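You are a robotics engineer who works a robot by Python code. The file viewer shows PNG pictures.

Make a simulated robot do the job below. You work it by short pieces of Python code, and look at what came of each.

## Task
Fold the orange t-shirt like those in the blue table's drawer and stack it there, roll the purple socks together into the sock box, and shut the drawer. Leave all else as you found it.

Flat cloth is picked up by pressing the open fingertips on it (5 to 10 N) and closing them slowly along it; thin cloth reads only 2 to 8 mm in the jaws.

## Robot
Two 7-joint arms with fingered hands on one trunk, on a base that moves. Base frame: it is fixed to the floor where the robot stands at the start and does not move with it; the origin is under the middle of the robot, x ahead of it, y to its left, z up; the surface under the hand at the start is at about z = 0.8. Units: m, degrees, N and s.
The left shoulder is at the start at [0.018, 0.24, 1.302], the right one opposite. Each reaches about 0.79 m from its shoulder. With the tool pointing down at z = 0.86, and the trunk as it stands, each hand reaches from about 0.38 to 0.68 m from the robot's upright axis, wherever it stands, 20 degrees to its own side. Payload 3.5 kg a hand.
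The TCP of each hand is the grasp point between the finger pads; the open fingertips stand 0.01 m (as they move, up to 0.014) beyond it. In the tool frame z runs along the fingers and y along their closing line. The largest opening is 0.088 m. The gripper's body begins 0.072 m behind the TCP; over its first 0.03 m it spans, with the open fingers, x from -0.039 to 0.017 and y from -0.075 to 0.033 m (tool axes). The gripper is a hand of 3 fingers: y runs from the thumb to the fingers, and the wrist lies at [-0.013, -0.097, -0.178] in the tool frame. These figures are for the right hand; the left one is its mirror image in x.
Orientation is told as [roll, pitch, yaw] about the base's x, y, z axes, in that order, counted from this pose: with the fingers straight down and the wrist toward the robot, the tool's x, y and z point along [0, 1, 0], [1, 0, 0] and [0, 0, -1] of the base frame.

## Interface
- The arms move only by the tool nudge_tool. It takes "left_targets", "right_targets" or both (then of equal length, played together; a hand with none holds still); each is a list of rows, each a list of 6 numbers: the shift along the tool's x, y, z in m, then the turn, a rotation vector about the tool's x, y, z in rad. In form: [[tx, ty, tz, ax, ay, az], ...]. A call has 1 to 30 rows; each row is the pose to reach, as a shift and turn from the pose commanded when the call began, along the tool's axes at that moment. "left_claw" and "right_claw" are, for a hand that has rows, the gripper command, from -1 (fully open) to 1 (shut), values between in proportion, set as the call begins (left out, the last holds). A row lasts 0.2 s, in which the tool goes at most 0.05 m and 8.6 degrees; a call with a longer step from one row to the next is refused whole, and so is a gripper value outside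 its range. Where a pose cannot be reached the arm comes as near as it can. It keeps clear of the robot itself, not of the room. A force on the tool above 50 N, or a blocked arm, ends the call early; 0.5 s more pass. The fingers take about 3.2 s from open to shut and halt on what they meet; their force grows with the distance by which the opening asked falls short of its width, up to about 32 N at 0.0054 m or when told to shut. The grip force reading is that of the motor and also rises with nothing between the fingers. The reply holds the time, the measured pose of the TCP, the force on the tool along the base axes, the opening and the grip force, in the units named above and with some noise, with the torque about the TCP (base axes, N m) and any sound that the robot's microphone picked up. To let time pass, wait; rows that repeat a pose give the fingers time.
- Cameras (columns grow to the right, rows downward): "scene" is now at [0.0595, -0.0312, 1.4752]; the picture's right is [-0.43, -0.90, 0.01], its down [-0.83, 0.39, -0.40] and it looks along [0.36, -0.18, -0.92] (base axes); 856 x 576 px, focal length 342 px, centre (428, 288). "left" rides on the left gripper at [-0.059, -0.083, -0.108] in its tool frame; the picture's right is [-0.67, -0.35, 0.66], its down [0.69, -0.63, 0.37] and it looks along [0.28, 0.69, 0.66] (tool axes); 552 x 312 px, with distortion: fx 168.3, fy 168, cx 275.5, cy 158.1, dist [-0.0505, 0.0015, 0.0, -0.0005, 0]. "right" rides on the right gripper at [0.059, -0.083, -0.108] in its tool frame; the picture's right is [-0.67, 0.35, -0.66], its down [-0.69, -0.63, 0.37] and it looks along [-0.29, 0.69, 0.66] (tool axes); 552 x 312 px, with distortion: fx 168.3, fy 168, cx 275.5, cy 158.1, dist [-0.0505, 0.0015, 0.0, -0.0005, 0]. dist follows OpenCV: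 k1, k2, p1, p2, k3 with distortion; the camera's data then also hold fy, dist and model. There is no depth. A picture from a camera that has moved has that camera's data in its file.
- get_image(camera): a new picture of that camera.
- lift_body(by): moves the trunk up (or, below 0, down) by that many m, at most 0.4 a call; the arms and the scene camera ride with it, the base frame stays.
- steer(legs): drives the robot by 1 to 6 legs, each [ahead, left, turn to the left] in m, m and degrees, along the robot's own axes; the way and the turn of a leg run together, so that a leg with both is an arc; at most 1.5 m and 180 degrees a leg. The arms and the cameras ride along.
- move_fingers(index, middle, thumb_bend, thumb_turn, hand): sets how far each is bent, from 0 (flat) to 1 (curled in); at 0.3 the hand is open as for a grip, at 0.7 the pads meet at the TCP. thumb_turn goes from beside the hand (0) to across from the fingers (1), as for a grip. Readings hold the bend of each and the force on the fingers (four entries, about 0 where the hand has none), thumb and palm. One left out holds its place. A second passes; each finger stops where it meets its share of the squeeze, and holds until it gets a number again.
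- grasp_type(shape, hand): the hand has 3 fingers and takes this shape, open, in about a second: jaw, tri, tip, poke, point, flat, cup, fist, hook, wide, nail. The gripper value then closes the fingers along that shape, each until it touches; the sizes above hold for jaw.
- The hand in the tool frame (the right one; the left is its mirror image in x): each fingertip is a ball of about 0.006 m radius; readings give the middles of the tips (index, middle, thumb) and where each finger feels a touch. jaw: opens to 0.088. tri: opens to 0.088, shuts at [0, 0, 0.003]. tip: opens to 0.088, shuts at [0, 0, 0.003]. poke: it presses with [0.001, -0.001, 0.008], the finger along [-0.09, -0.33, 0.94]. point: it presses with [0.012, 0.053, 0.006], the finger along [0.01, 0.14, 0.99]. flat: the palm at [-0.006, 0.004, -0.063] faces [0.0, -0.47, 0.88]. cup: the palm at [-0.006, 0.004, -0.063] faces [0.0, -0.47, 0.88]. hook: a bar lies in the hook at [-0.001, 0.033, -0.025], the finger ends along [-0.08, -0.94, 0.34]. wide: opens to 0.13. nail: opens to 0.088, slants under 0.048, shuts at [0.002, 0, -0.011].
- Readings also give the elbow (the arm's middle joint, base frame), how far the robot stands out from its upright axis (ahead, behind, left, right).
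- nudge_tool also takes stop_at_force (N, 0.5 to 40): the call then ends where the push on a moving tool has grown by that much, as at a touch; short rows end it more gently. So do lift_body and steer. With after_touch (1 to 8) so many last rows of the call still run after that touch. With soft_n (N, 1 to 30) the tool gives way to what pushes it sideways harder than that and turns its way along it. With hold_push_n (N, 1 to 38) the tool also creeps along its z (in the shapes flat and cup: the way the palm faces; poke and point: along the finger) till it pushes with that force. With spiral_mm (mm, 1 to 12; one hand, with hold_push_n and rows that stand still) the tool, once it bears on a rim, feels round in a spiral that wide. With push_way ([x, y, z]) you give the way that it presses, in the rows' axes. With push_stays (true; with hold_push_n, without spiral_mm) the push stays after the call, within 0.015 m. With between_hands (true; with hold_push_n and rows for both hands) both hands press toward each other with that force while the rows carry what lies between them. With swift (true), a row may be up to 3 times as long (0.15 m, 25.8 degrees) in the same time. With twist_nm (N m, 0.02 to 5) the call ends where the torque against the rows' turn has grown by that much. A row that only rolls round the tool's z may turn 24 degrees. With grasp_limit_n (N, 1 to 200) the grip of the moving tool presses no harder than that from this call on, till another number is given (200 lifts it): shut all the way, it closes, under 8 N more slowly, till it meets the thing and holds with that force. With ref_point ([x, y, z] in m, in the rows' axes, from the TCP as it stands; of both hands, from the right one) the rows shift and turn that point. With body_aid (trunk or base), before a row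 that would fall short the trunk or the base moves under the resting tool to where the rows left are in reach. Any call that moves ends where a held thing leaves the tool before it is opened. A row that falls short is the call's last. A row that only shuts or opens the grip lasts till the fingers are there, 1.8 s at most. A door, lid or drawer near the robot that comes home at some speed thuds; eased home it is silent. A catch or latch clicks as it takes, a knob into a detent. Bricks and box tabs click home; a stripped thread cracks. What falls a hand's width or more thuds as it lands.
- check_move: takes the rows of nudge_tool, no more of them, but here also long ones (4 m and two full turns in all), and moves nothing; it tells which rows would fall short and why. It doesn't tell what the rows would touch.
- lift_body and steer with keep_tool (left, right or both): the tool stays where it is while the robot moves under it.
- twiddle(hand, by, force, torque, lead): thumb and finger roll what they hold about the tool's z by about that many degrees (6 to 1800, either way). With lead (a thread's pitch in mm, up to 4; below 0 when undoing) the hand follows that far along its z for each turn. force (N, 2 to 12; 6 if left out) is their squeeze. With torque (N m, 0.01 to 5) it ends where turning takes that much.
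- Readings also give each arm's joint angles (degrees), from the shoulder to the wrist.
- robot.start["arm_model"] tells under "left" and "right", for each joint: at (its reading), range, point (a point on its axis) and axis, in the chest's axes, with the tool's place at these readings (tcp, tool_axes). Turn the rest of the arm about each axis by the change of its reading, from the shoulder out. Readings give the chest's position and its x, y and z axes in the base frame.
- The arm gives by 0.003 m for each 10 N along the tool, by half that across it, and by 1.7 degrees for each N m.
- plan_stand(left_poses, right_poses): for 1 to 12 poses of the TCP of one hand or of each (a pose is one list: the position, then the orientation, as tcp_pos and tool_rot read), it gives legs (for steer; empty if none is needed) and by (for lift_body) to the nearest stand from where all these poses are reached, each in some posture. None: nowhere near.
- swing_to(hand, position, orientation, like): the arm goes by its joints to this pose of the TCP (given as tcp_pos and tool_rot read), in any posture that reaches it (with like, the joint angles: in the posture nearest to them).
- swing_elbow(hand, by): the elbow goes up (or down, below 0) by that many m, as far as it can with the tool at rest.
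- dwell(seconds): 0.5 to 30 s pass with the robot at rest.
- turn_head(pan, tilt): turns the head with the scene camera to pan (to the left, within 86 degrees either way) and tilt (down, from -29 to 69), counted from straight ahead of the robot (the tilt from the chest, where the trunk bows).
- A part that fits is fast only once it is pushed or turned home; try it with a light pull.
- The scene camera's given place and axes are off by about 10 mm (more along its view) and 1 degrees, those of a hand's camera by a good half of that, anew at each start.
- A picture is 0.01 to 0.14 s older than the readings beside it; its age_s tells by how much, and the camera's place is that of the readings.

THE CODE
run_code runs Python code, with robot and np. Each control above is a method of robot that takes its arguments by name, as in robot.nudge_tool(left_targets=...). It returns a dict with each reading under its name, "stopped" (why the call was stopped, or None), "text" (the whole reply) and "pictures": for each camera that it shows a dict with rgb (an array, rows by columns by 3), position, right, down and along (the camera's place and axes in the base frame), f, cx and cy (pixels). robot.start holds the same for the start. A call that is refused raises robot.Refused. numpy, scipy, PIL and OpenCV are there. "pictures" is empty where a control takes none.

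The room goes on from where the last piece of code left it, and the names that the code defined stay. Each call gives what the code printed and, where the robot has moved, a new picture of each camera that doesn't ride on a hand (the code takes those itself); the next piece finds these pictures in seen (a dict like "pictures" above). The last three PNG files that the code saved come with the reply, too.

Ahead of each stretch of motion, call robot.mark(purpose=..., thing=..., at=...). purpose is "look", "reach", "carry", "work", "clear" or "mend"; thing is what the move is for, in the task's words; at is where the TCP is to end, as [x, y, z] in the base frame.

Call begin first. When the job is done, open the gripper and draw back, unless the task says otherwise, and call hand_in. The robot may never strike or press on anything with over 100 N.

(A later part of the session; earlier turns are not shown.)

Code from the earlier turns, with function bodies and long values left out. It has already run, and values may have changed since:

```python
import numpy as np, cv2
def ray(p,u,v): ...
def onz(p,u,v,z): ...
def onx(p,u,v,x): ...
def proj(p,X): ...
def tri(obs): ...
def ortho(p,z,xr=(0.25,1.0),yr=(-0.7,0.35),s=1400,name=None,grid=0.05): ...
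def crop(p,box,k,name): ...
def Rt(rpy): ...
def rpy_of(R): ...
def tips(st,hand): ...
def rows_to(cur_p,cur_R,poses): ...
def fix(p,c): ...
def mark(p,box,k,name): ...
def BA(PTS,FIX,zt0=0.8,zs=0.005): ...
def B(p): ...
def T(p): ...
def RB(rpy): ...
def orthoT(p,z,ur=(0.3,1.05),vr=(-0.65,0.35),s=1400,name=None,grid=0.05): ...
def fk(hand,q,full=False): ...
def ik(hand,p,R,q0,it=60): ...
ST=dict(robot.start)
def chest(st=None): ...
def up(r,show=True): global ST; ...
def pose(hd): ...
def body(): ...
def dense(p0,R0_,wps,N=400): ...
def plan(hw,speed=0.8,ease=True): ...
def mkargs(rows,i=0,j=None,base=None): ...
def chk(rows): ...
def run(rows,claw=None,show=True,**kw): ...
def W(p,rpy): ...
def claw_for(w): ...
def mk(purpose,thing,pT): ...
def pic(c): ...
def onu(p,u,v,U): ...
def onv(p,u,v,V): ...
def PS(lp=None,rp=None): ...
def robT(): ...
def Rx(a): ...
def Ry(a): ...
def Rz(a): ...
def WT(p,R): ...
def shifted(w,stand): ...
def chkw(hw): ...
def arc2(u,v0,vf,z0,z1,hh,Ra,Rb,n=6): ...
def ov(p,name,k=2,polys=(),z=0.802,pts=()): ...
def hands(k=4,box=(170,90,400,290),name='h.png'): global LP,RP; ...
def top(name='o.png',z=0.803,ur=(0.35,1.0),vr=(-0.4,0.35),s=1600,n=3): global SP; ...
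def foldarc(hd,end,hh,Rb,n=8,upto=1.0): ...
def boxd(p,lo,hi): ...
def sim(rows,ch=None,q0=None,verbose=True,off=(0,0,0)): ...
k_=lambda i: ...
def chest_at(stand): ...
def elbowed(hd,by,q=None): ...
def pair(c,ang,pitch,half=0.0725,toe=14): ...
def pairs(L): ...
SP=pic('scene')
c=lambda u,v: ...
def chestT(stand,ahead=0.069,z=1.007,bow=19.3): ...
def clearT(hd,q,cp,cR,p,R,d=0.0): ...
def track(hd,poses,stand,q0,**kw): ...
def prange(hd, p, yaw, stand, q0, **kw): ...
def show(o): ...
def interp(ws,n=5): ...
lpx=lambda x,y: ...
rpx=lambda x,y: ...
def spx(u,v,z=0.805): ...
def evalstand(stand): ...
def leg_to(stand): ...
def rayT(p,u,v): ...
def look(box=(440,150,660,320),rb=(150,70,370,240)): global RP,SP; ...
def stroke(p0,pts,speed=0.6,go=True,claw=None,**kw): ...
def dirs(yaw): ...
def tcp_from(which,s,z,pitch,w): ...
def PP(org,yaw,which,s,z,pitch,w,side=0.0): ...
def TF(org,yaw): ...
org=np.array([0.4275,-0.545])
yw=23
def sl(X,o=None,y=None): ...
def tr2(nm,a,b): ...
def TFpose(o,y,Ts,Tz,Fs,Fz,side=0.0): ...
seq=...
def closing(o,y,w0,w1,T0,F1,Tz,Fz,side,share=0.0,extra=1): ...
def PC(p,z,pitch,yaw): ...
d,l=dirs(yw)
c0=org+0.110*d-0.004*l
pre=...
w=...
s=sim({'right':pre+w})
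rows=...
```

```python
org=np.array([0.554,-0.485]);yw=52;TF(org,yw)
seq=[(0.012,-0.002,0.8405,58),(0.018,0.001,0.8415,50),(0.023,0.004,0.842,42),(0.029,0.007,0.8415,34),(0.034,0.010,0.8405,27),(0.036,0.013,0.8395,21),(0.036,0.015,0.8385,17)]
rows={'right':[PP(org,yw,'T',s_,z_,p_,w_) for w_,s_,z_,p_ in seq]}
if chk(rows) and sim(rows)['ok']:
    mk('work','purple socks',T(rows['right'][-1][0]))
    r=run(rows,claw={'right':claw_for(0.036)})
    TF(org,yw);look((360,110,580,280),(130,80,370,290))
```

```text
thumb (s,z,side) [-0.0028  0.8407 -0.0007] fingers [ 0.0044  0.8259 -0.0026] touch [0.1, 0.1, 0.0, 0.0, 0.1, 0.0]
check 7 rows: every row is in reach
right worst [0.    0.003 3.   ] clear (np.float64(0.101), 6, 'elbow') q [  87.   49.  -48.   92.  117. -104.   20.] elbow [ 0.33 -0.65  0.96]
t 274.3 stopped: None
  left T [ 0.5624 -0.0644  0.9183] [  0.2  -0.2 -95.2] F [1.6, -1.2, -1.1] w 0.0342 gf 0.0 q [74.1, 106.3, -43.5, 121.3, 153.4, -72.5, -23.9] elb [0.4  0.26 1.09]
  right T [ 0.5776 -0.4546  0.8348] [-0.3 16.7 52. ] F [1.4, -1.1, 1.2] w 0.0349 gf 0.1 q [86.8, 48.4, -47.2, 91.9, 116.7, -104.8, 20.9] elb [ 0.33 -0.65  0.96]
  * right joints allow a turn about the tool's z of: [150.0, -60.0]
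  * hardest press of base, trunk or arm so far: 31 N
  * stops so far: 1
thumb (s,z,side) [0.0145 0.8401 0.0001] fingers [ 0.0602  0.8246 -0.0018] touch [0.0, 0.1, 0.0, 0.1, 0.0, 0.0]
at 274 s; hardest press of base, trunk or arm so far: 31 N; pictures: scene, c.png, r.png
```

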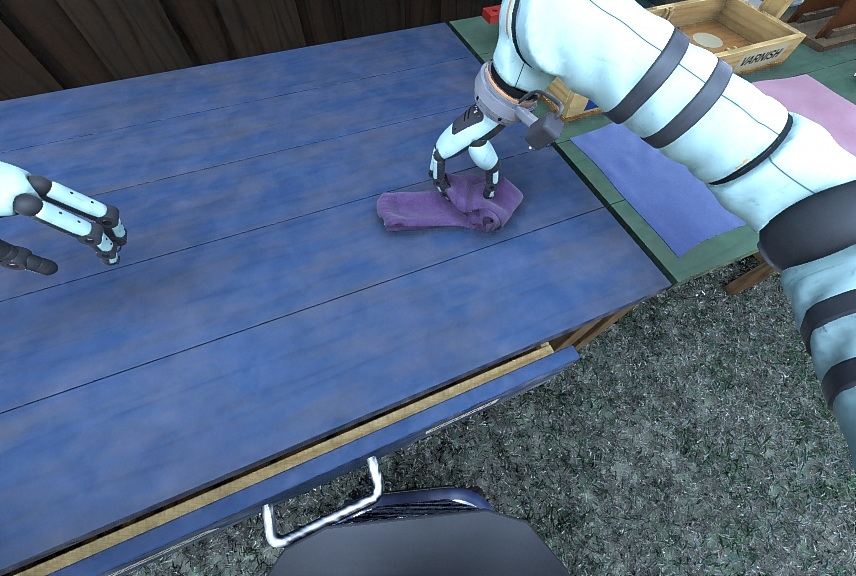

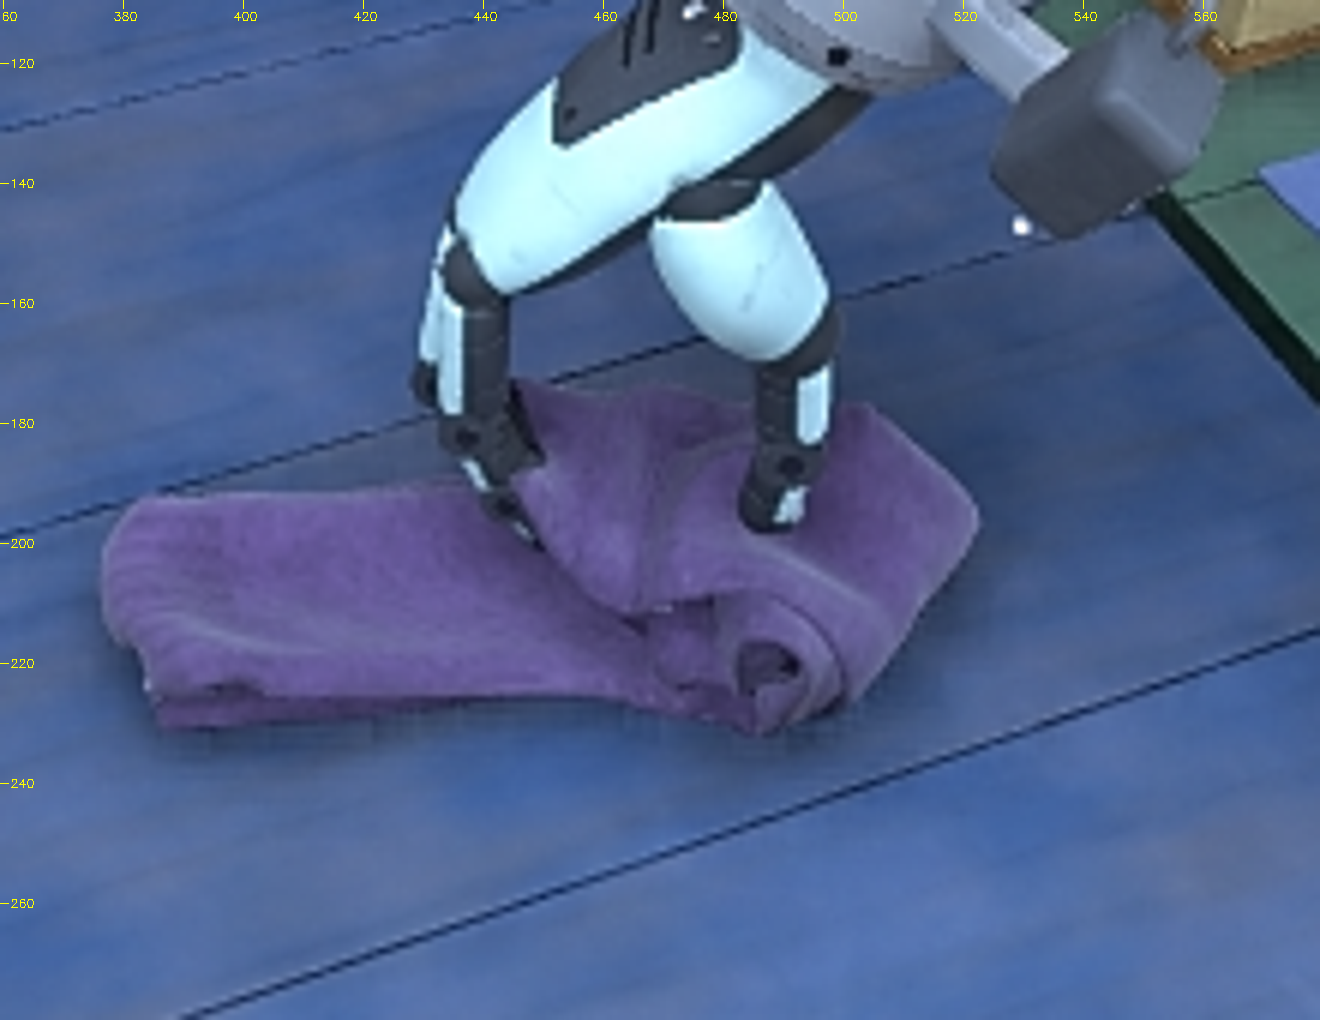

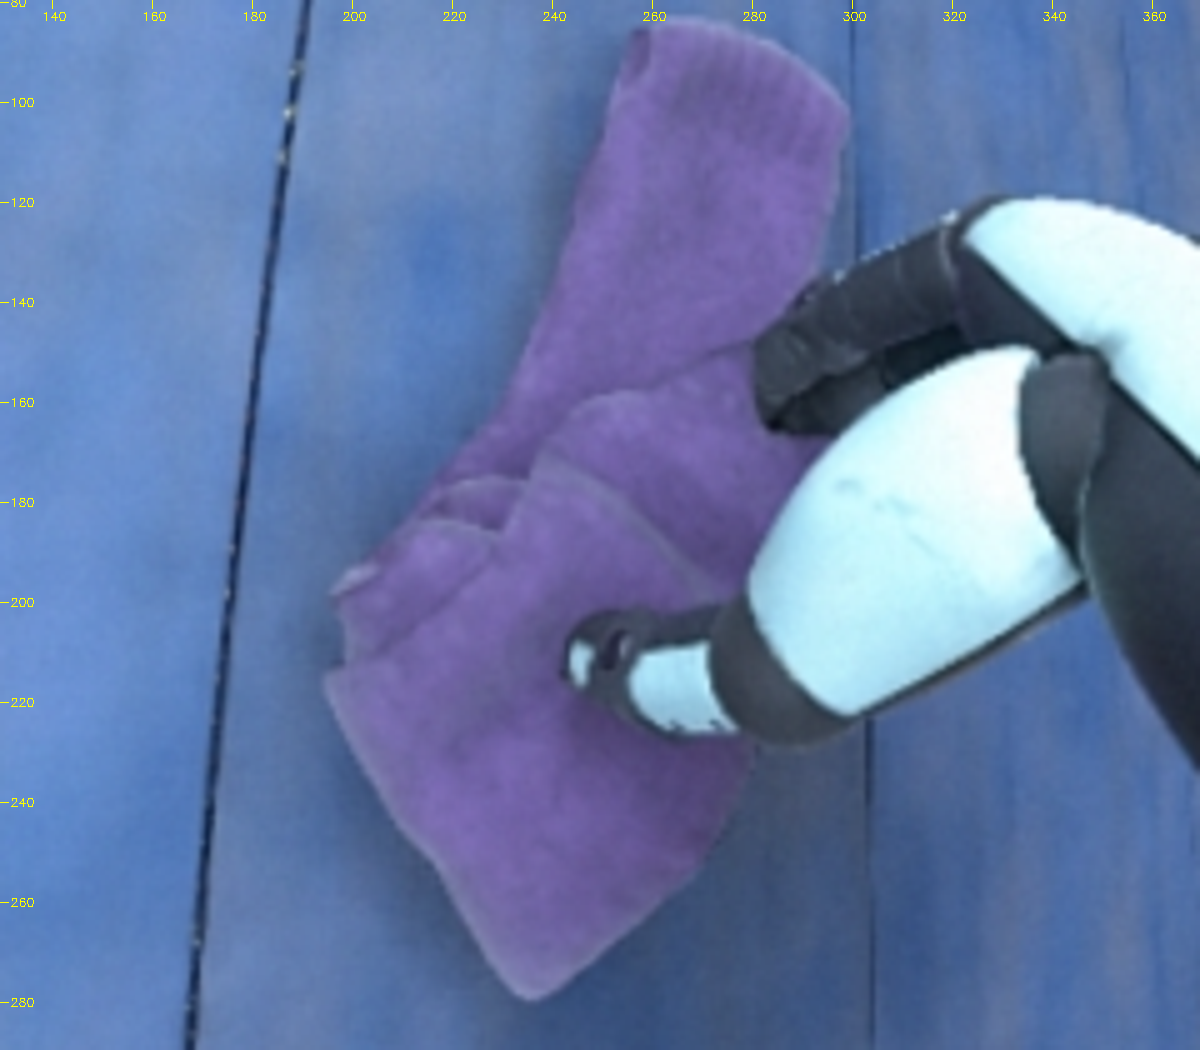

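```python
tr2('outer near rear',(500,226),(195,216));tr2('outer far rear',(522,196),(236,279));tr2('outer toe corner',(465,211),(244,162));tr2('core near',(487,230),(196,198))
tr2('edge over core',(480,208),(229,189))
orthoT(SP,0.825,(0.48,0.68),(-0.58,-0.30),3500,'o2.png',0.02)
orthoT(RP,0.825,(0.48,0.68),(-0.58,-0.30),3500,'o3.png',0.02)
LP=pic('left');mark(LP,(210,70,290,150),12,'l.png')
```

```text
outer near rear [ 0.5257 -0.4782  0.8137] s,side,z [-0.012   0.0265  0.8137] [0.0005, 0.0005]
outer far rear [ 0.5615 -0.533   0.8137] s,side,z [-0.0332 -0.0354  0.8137] [0.0009, 0.0009]
outer toe corner [ 0.5545 -0.4358  0.8337] s,side,z [0.0391 0.0299 0.8337] [0.0032, 0.0032]
core near [ 0.5275 -0.4628  0.8093] s,side,z [0.0011 0.0346 0.8093] [0.0017, 0.0017]
edge over core [ 0.5463 -0.4562  0.8356] s,side,z [0.018  0.0238 0.8356] [0.0007, 0.0007]
at 274 s; hardest press of base, trunk or arm so far: 31 N; pictures: o2.png, o3.png, l.png
```

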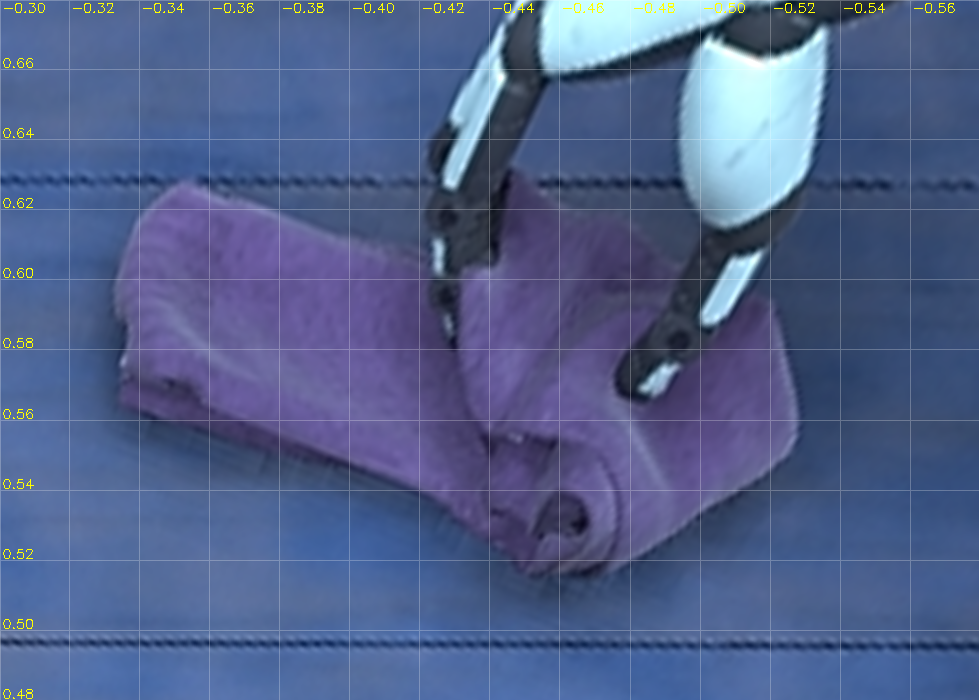

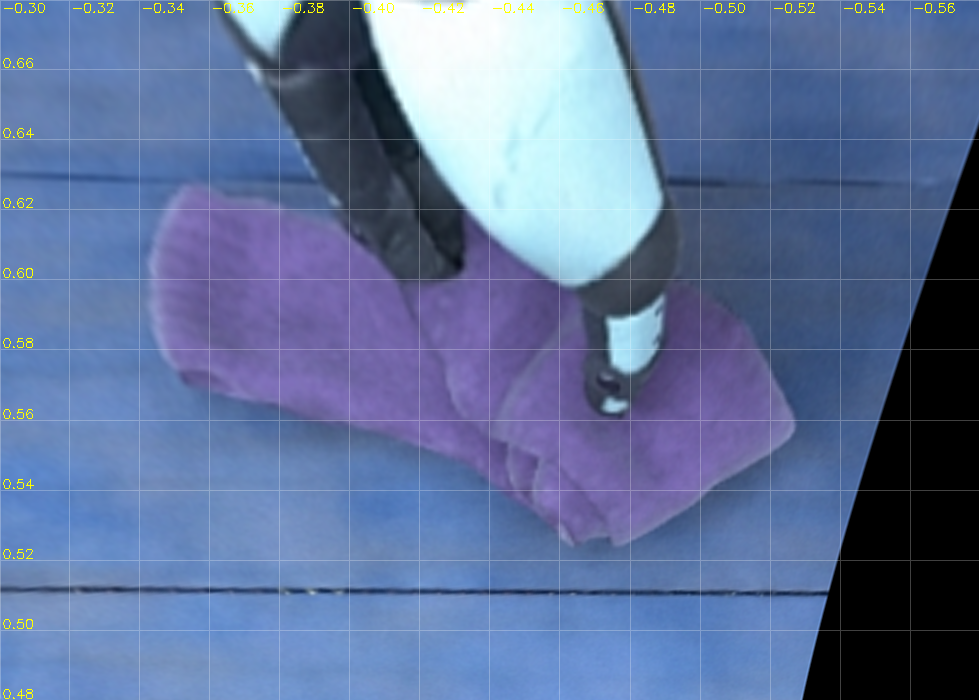

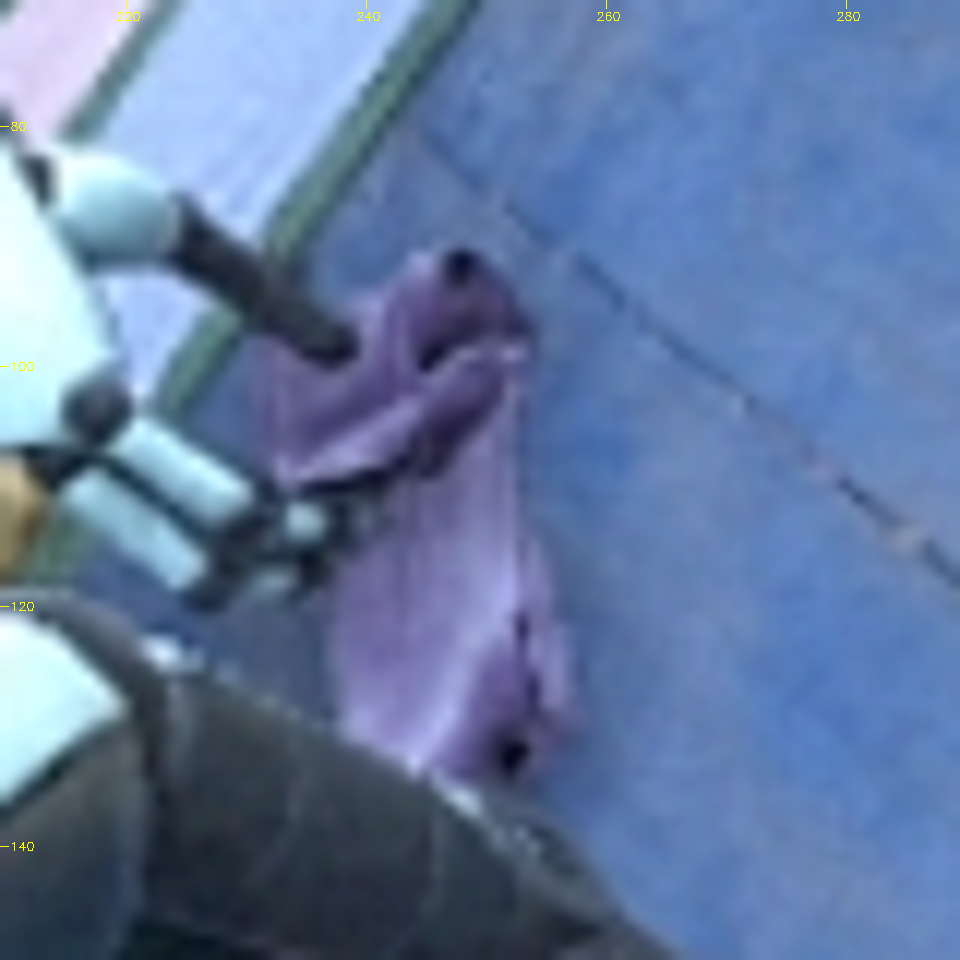

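```python
tt=T(tips(ST,'right')[2]);org=tt[:2].copy();yw=48
Ts=[-0.003,-0.008,-0.0135,-0.019,-0.0245,-0.030,-0.0355,-0.041];Tz=[0.8375,0.8355,0.8348,0.8343,0.8335,0.8325,0.831,0.829]
rr=[TFpose(org,52-4*min(1,(i+1)/4),s_,z_,0.047+0.0005*i,0.8246+0.0005*i) for i,(s_,z_) in enumerate(zip(Ts,Tz))]
print([(round(x[1],4),round(x[2],1)) for x in rr])
rows={'right':[x[0] for x in rr]}
if chk(rows) and sim(rows)['ok']:
    mk('mend','purple socks',T(rows['right'][-1][0]))
    r=run(rows,claw={'right':claw_for(rr[-1][1])})
    TF(org,yw);look((360,110,580,280),(130,80,370,290))
```

```text
[(np.float64(0.0396), np.float64(13.4)), (np.float64(0.0445), np.float64(9.6)), (np.float64(0.0502), np.float64(7.6)), (np.float64(0.056), np.float64(6.1)), (np.float64(0.0618), np.float64(4.6)), (np.float64(0.0677), np.float64(3.2)), (np.float64(0.0736), np.float64(1.6)), (np.float64(0.0795), np.float64(-0.1))]
check 8 rows: every row is in reach
right worst [0.    0.052 6.   ] clear (np.float64(0.088), 4, 'elbow') q [ 71.  55. -34. 102. 109. -88.  13.] elbow [ 0.27 -0.68  0.92]
t 276.2 stopped: None
  left T [ 0.5623 -0.0645  0.9184] [  0.2  -0.2 -95.2] F [1.1, -1.2, -0.9] w 0.0342 gf 0.1 q [74.1, 106.2, -43.5, 121.2, 153.4, -72.6, -23.9] elb [0.4  0.26 1.09]
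  right T [ 0.5662 -0.4703  0.8314] [ 0.   0.3 47.9] F [2.1, 0.7, 2.5] w 0.08 gf 0.1 q [72.0, 54.9, -34.5, 102.2, 109.6, -88.6, 13.8] elb [ 0.27 -0.68  0.92]
  * right joints allow a turn about the tool's z of: [110.0, -70.0]
  * hardest press of base, trunk or arm so far: 31 N
  * stops so far: 1
thumb (s,z,side) [-0.0409  0.8282  0.0005] fingers [ 0.0506  0.8278 -0.002 ] touch [0.0, 0.0, 0.1, 0.0, 0.0, 0.0]
at 276 s; hardest press of base, trunk or arm so far: 31 N; pictures: scene, c.png, r.png
```

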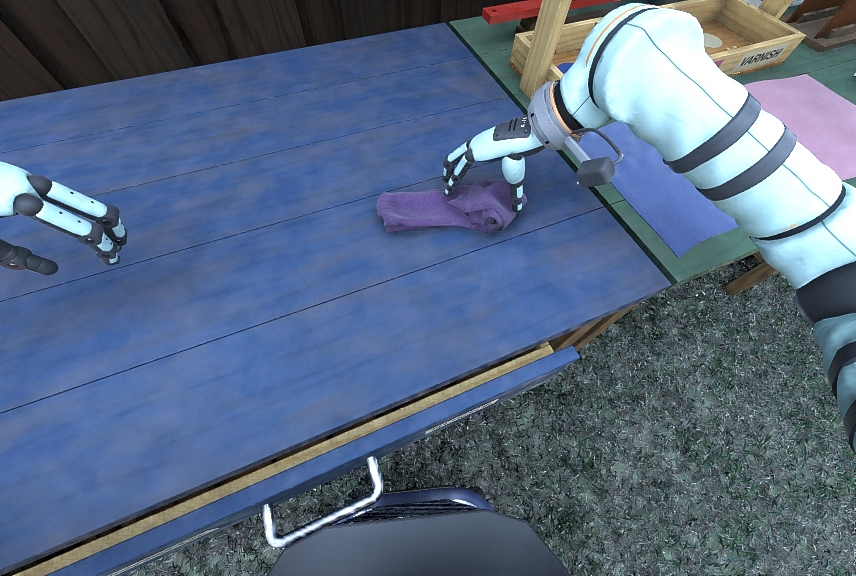

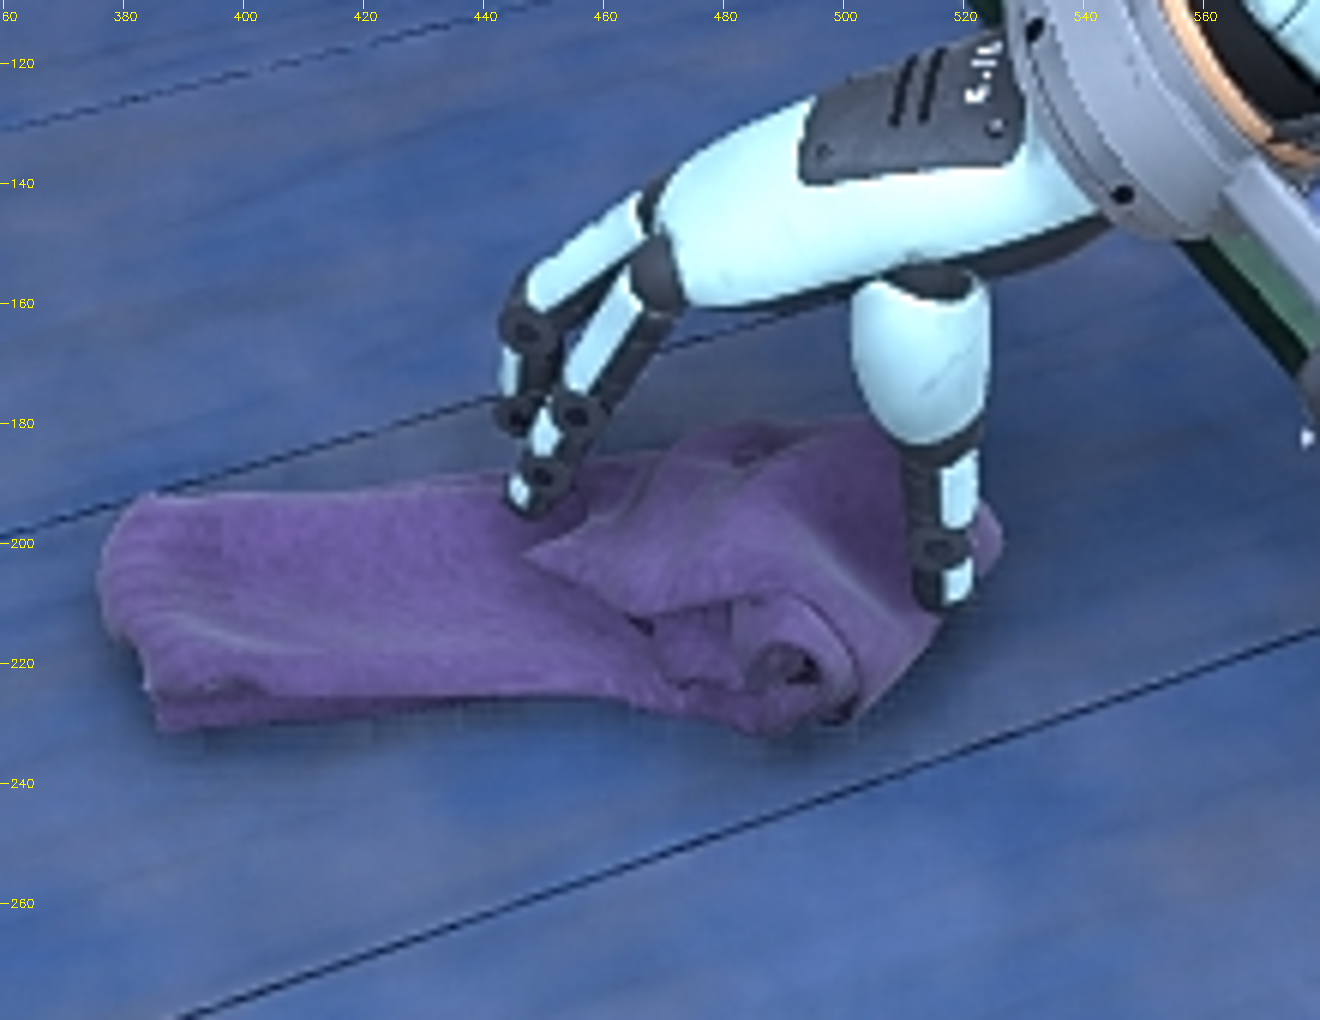

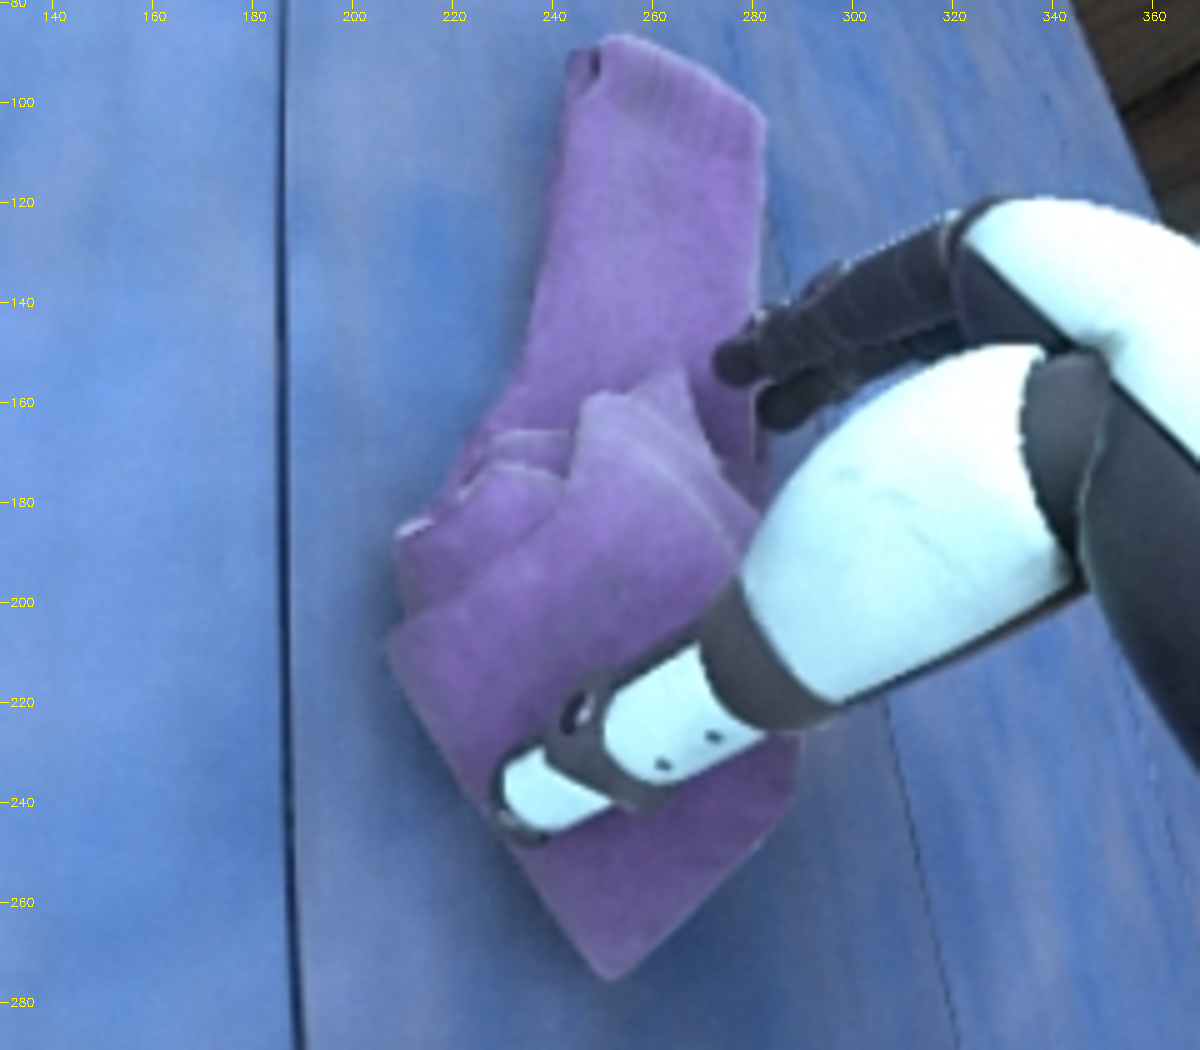

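```python
tr2('outer near rear',(502,228),(207,211));tr2('outer far rear',(526,199),(251,275));tr2('toe tip near',(446.5,202),(265,153));tr2('outer toe corner',(465,212),(247,159))
tr2('notch',(461,195),(274,173));tr2('edge over core',(482,209),(243,173));tr2('core lobe',(472,223),(229,166));tr2('core near',(487,231),(209,187))
orthoT(SP,0.822,(0.48,0.68),(-0.58,-0.30),3500,'o2.png',0.02)
LP=pic('left');mark(LP,(210,70,290,150),12,'l.png')
mark(SP,(430,165,540,245),12,'c.png')
```

```text
outer near rear [ 0.5234 -0.482   0.8098] s,side,z [-0.0327  0.0236  0.8098] [0.0003, 0.0003]
outer far rear [ 0.5502 -0.5335  0.8175] s,side,z [-0.053  -0.0307  0.8175] [0.0008, 0.0008]
toe tip near [ 0.5875 -0.429   0.816 ] s,side,z [0.0496 0.0115 0.816 ] [0.0006, 0.0006]
outer toe corner [ 0.5573 -0.4414  0.8229] s,side,z [0.0202 0.0256 0.8229] [0.0001, 0.0001]
notch [ 0.5913 -0.4525  0.8183] s,side,z [ 0.0347 -0.0071  0.8183] [0.0005, 0.0005]
edge over core [ 0.5447 -0.4585  0.8338] s,side,z [-0.001   0.0235  0.8338] [0.0007, 0.0007]
core lobe [ 0.5432 -0.4461  0.8143] s,side,z [0.0073 0.0329 0.8143] [0.0, 0.0]
core near [ 0.5278 -0.4626  0.8067] s,side,z [-0.0153  0.0333  0.8067] [0.0007, 0.0007]
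at 276 s; hardest press of base, trunk or arm so far: 31 N; pictures: o2.png, l.png, c.png
```

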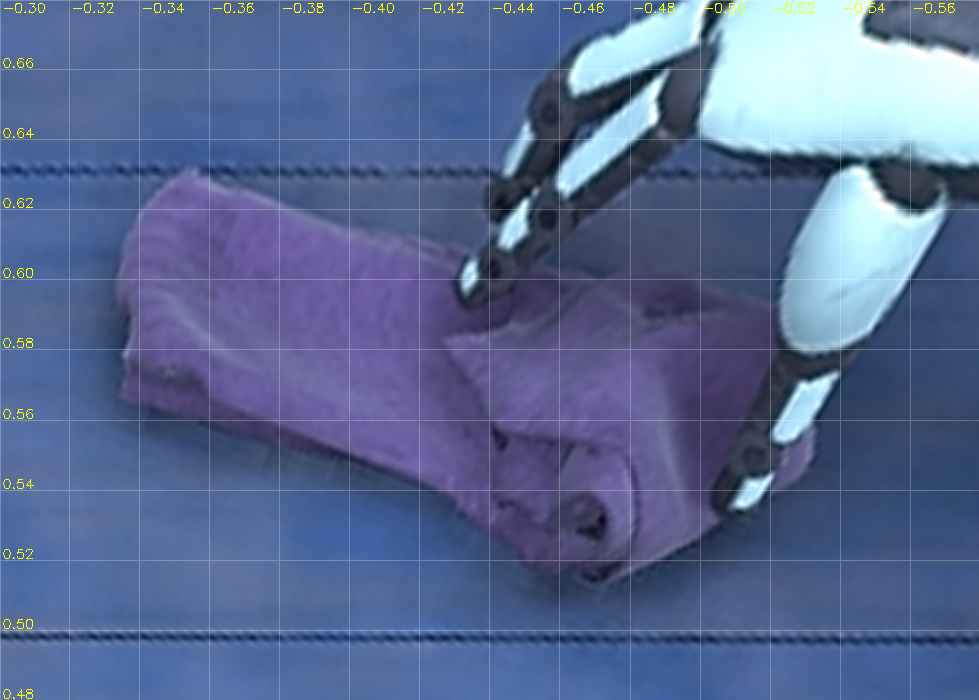

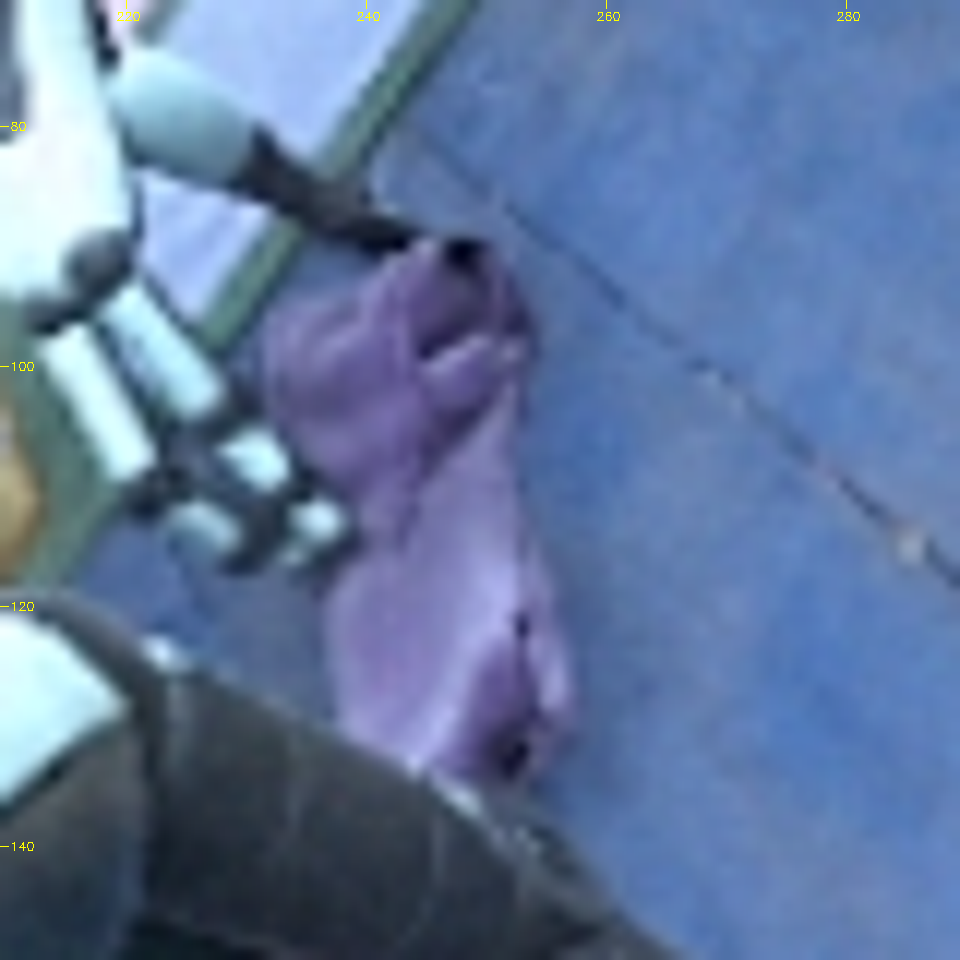

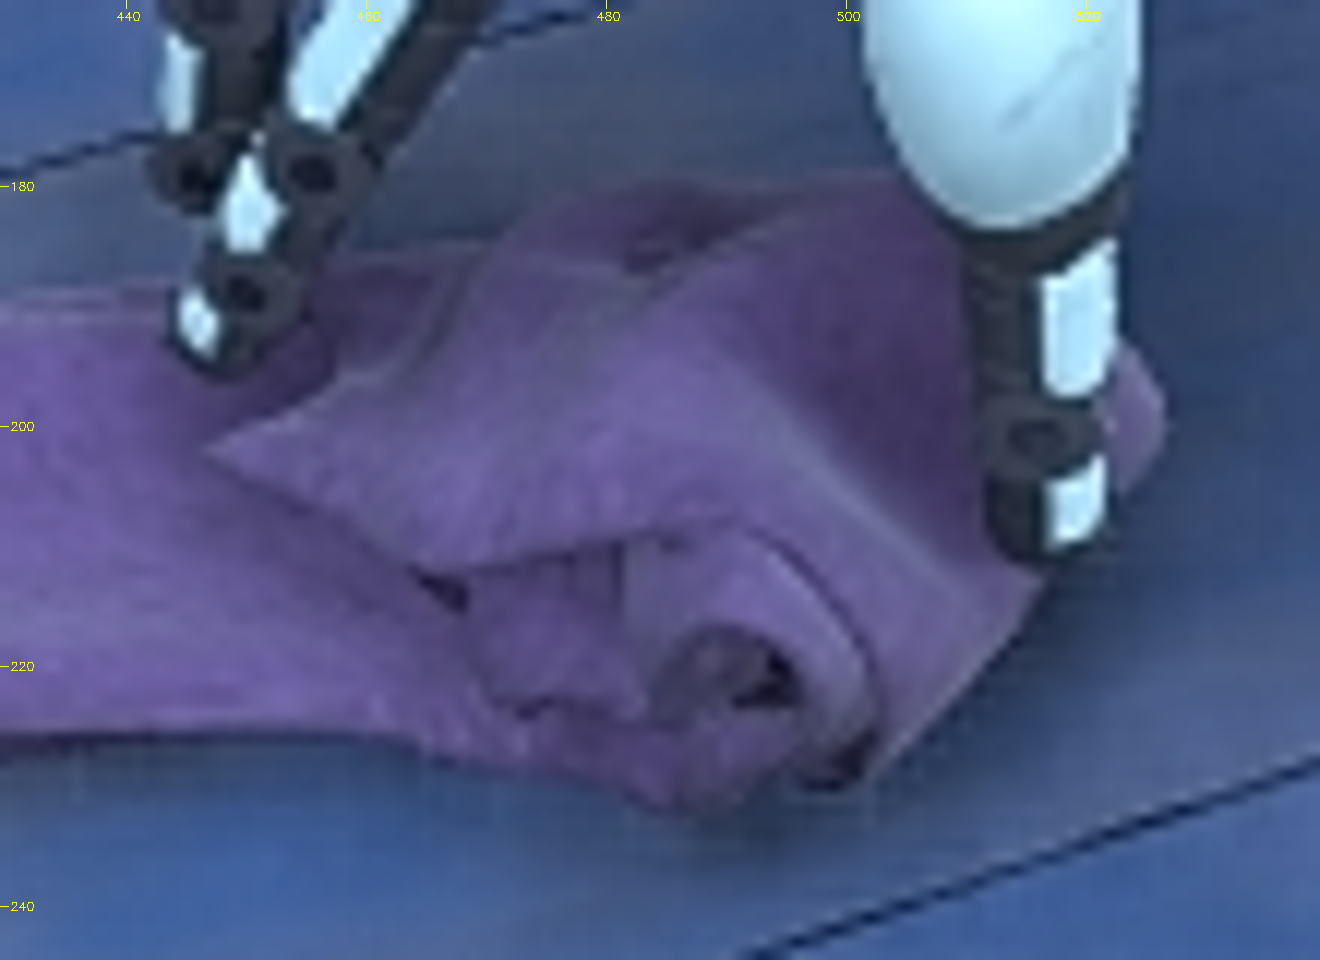

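```python
yw=46
pre=[TFpose(org,48-2*min(1,(i+1)/3),*a,side=-0.002) for i,a in enumerate([(-0.047,0.8265,0.040,0.834),(-0.052,0.821,0.029,0.836),(-0.054,0.814,0.021,0.832),(-0.053,0.8095,0.0195,0.827),(-0.053,0.8085,0.019,0.8245)])]
print([(round(float(x[1]),4),round(float(x[2]),1)) for x in pre])
cl=[TFpose(org,yw,*a,side=-0.002) for a in [(-0.0505,0.8085,0.0165,0.8235),(-0.048,0.8085,0.0135,0.823),(-0.0455,0.8085,0.0105,0.823),(-0.043,0.8085,0.0075,0.823),(-0.040,0.8085,0.0045,0.823),(-0.037,0.8085,0.002,0.8235),(-0.033,0.8085,0.0,0.824)]]
print([(round(float(x[1]),4),round(float(x[2]),1)) for x in cl])
allr={'right':[x[0] for x in pre+cl]}
if chk(allr) and sim(allr)['ok']:
    mk('work','purple socks',T(allr['right'][-1][0]))
    r=run({'right':[x[0] for x in pre]},claw={'right':claw_for(pre[-1][1])},show=False);TF(org,yw)
    look((400,140,560,260),(130,80,370,290));mark(SP,(420,150,560,250),9,'c0.png')
    r=run({'right':[x[0] for x in cl]},claw={'right':claw_for(cl[-1][1])})
    TF(org,yw);look((400,140,560,260),(130,80,370,290));mark(SP,(420,150,560,250),9,'c.png')
```

```text
[(0.0753, -5.6), (0.0704, -11.2), (0.0651, -14.2), (0.0626, -14.3), (0.0618, -13.3)]
[(0.0567, -13.5), (0.0512, -14.2), (0.0458, -15.5), (0.0405, -17.1), (0.0348, -19.3), (0.0298, -22.4), (0.0245, -26.7)]
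check 12 rows: every row is in reach
right worst [0.    0.055 8.   ] clear (np.float64(0.053), 11, 'fore') q [ 45.  53. -13. 109. 107. -65. -12.] elbow [ 0.18 -0.68  0.84]
thumb (s,z,side) [-0.0519  0.8081 -0.0011] fingers [ 0.0184  0.8245 -0.0031] touch [0.1, 0.0, 0.1, 0.0, 0.0, 0.0]
t 279.6 stopped: None
  left T [ 0.5623 -0.0646  0.9184] [  0.2  -0.2 -95.2] F [0.9, -1.1, -0.5] w 0.0342 gf 0.0 q [74.1, 106.1, -43.5, 121.2, 153.3, -72.6, -23.9] elb [0.4  0.26 1.09]
  right T [ 0.5518 -0.4884  0.8191] [  0.1 -27.   46.1] F [0.4, 1.0, 3.0] w 0.0162 gf 1.2 q [44.8, 51.7, -12.4, 109.0, 107.0, -65.8, -11.5] elb [ 0.18 -0.68  0.83]
  * right joints allow a turn about the tool's z of: [110.0, -230.0]
  * hardest press of base, trunk or arm so far: 31 N
  * stops so far: 1
thumb (s,z,side) [-0.0308  0.8105 -0.0028] fingers [-0.0049  0.8228 -0.0041] touch [0.1, 0.0, 0.0, 0.0, 0.0, 0.0]
at 280 s; hardest press of base, trunk or arm so far: 31 N; pictures: scene, c0.png, r.png, c.png
```

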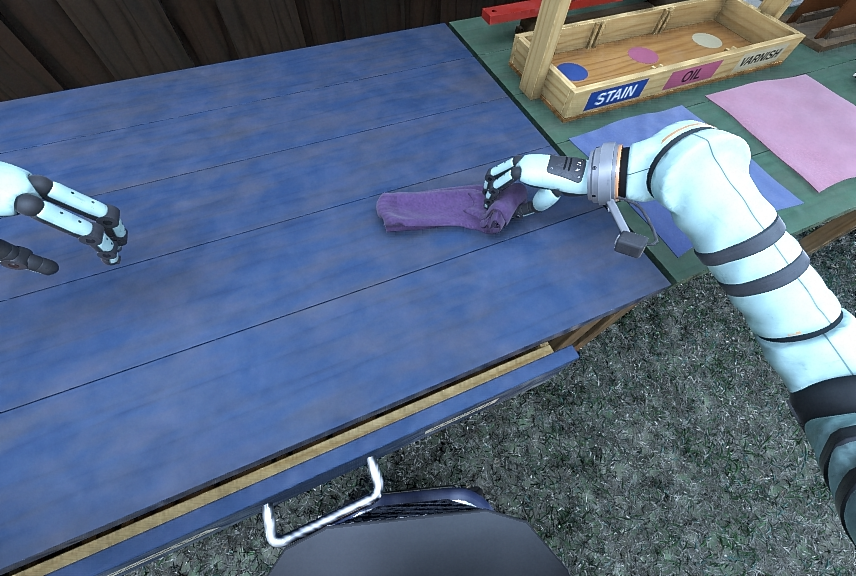

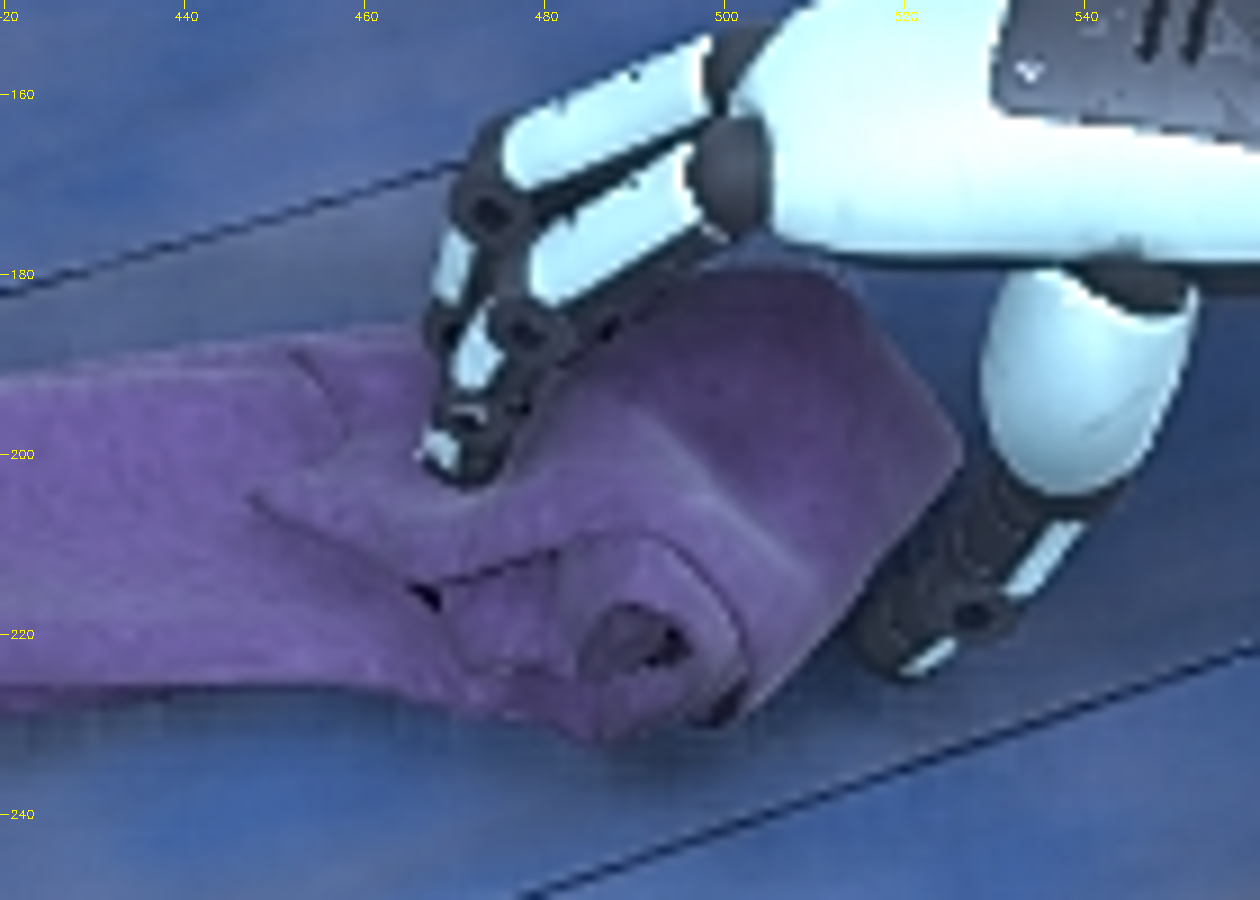

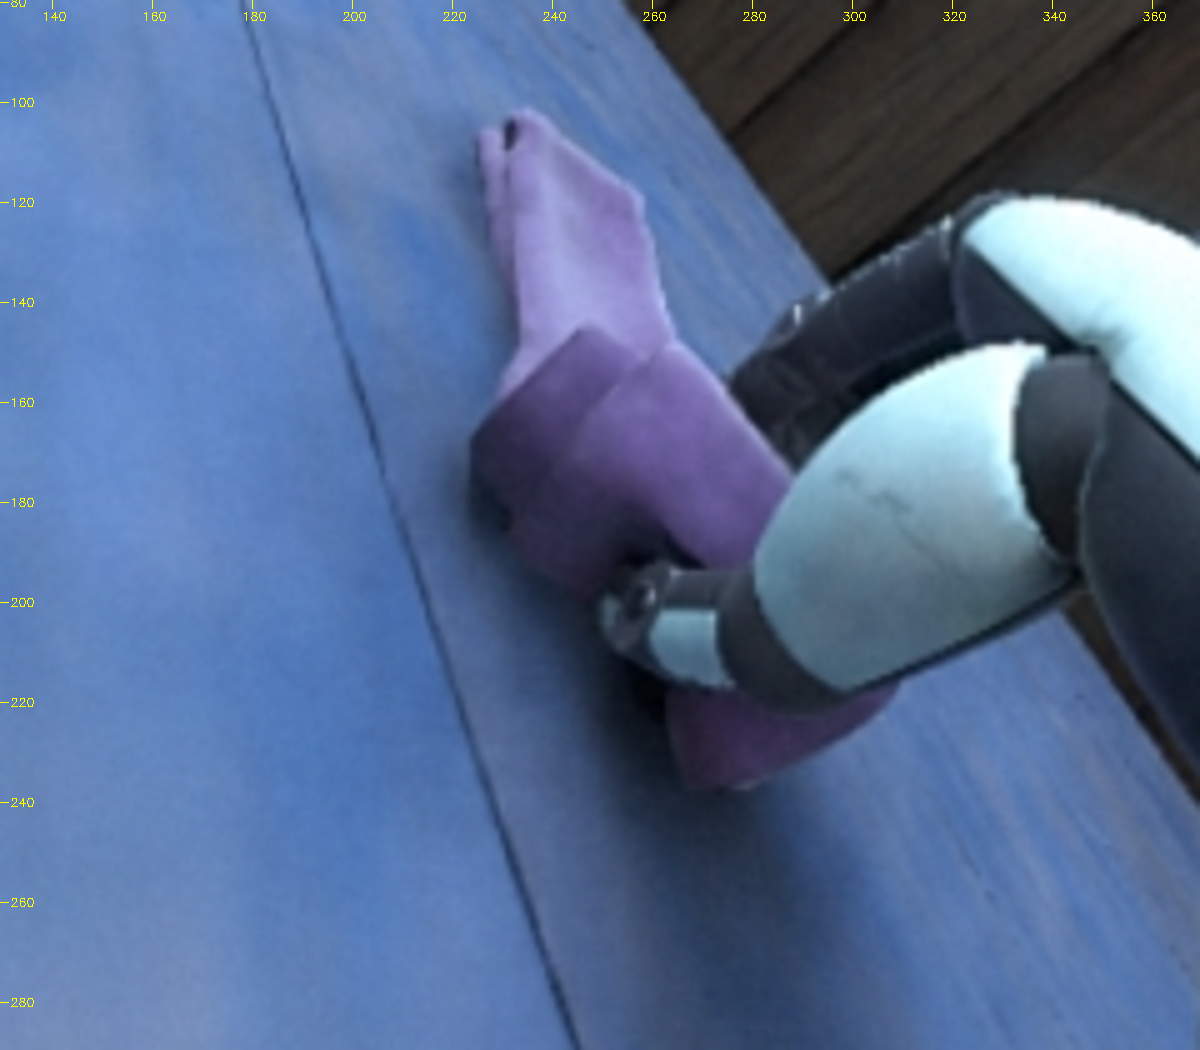

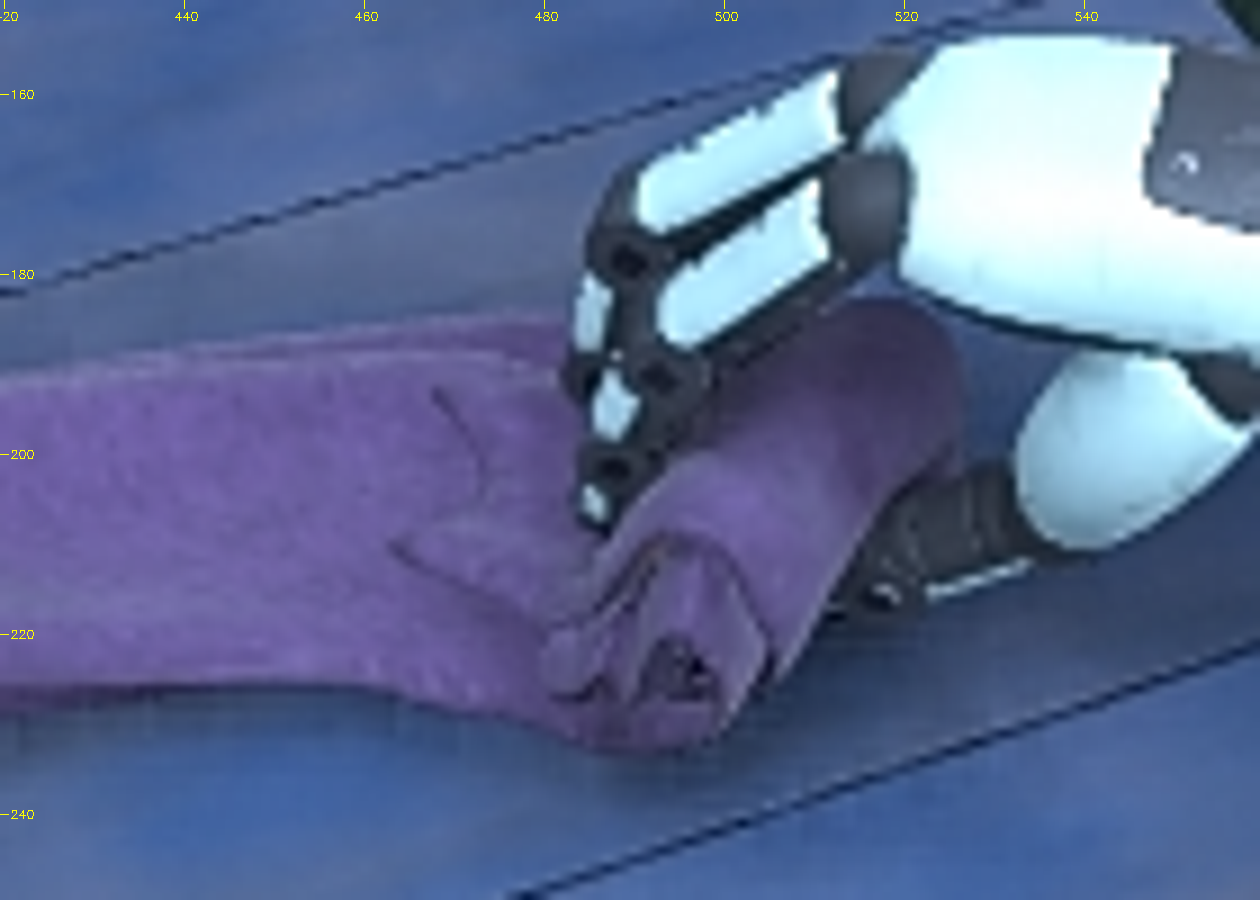

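```python
w=[PC([0.555,-0.483],0.829,-15,49),PC([0.563,-0.468],0.843,5,56),PC([0.571,-0.447],0.850,27,63)]
rows=plan({'right':w},0.7)
if chk(rows) and sim(rows)['ok']:
    mk('work','purple socks',[0.577,-0.428,0.832])
    r=run(rows)
    look((400,140,560,260),(130,80,370,290));mark(SP,(380,130,540,250),8,'c.png')
    LP=pic('left');mark(LP,(200,70,290,160),11,'l.png')
```

```text
check 11 rows: every row is in reach
right worst [0.    0.008 1.   ] clear (np.float64(0.057), 0, 'fore') q [  96.   45.  -55.   87.  126. -115.   18.] elbow [ 0.36 -0.62  0.99]
t 282.3 stopped: None
  left T [ 0.5625 -0.0641  0.9182] [  0.2  -0.2 -95.2] F [1.3, -1.0, -0.7] w 0.0342 gf 0.1 q [74.1, 106.2, -43.5, 121.3, 153.3, -72.5, -23.9] elb [0.4  0.26 1.09]
  right T [ 0.5717 -0.4448  0.8524] [-0.1 27.2 62.7] F [0.1, 0.4, 0.2] w 0.0073 gf 0.6 q [96.7, 45.1, -56.0, 86.8, 126.6, -115.0, 18.8] elb [ 0.35 -0.62  1.  ]
  * right joints allow a turn about the tool's z of: [140.0, -40.0]
  * hardest press of base, trunk or arm so far: 31 N
  * stops so far: 1
at 282 s; hardest press of base, trunk or arm so far: 31 N; pictures: scene, r.png, c.png, l.png
```

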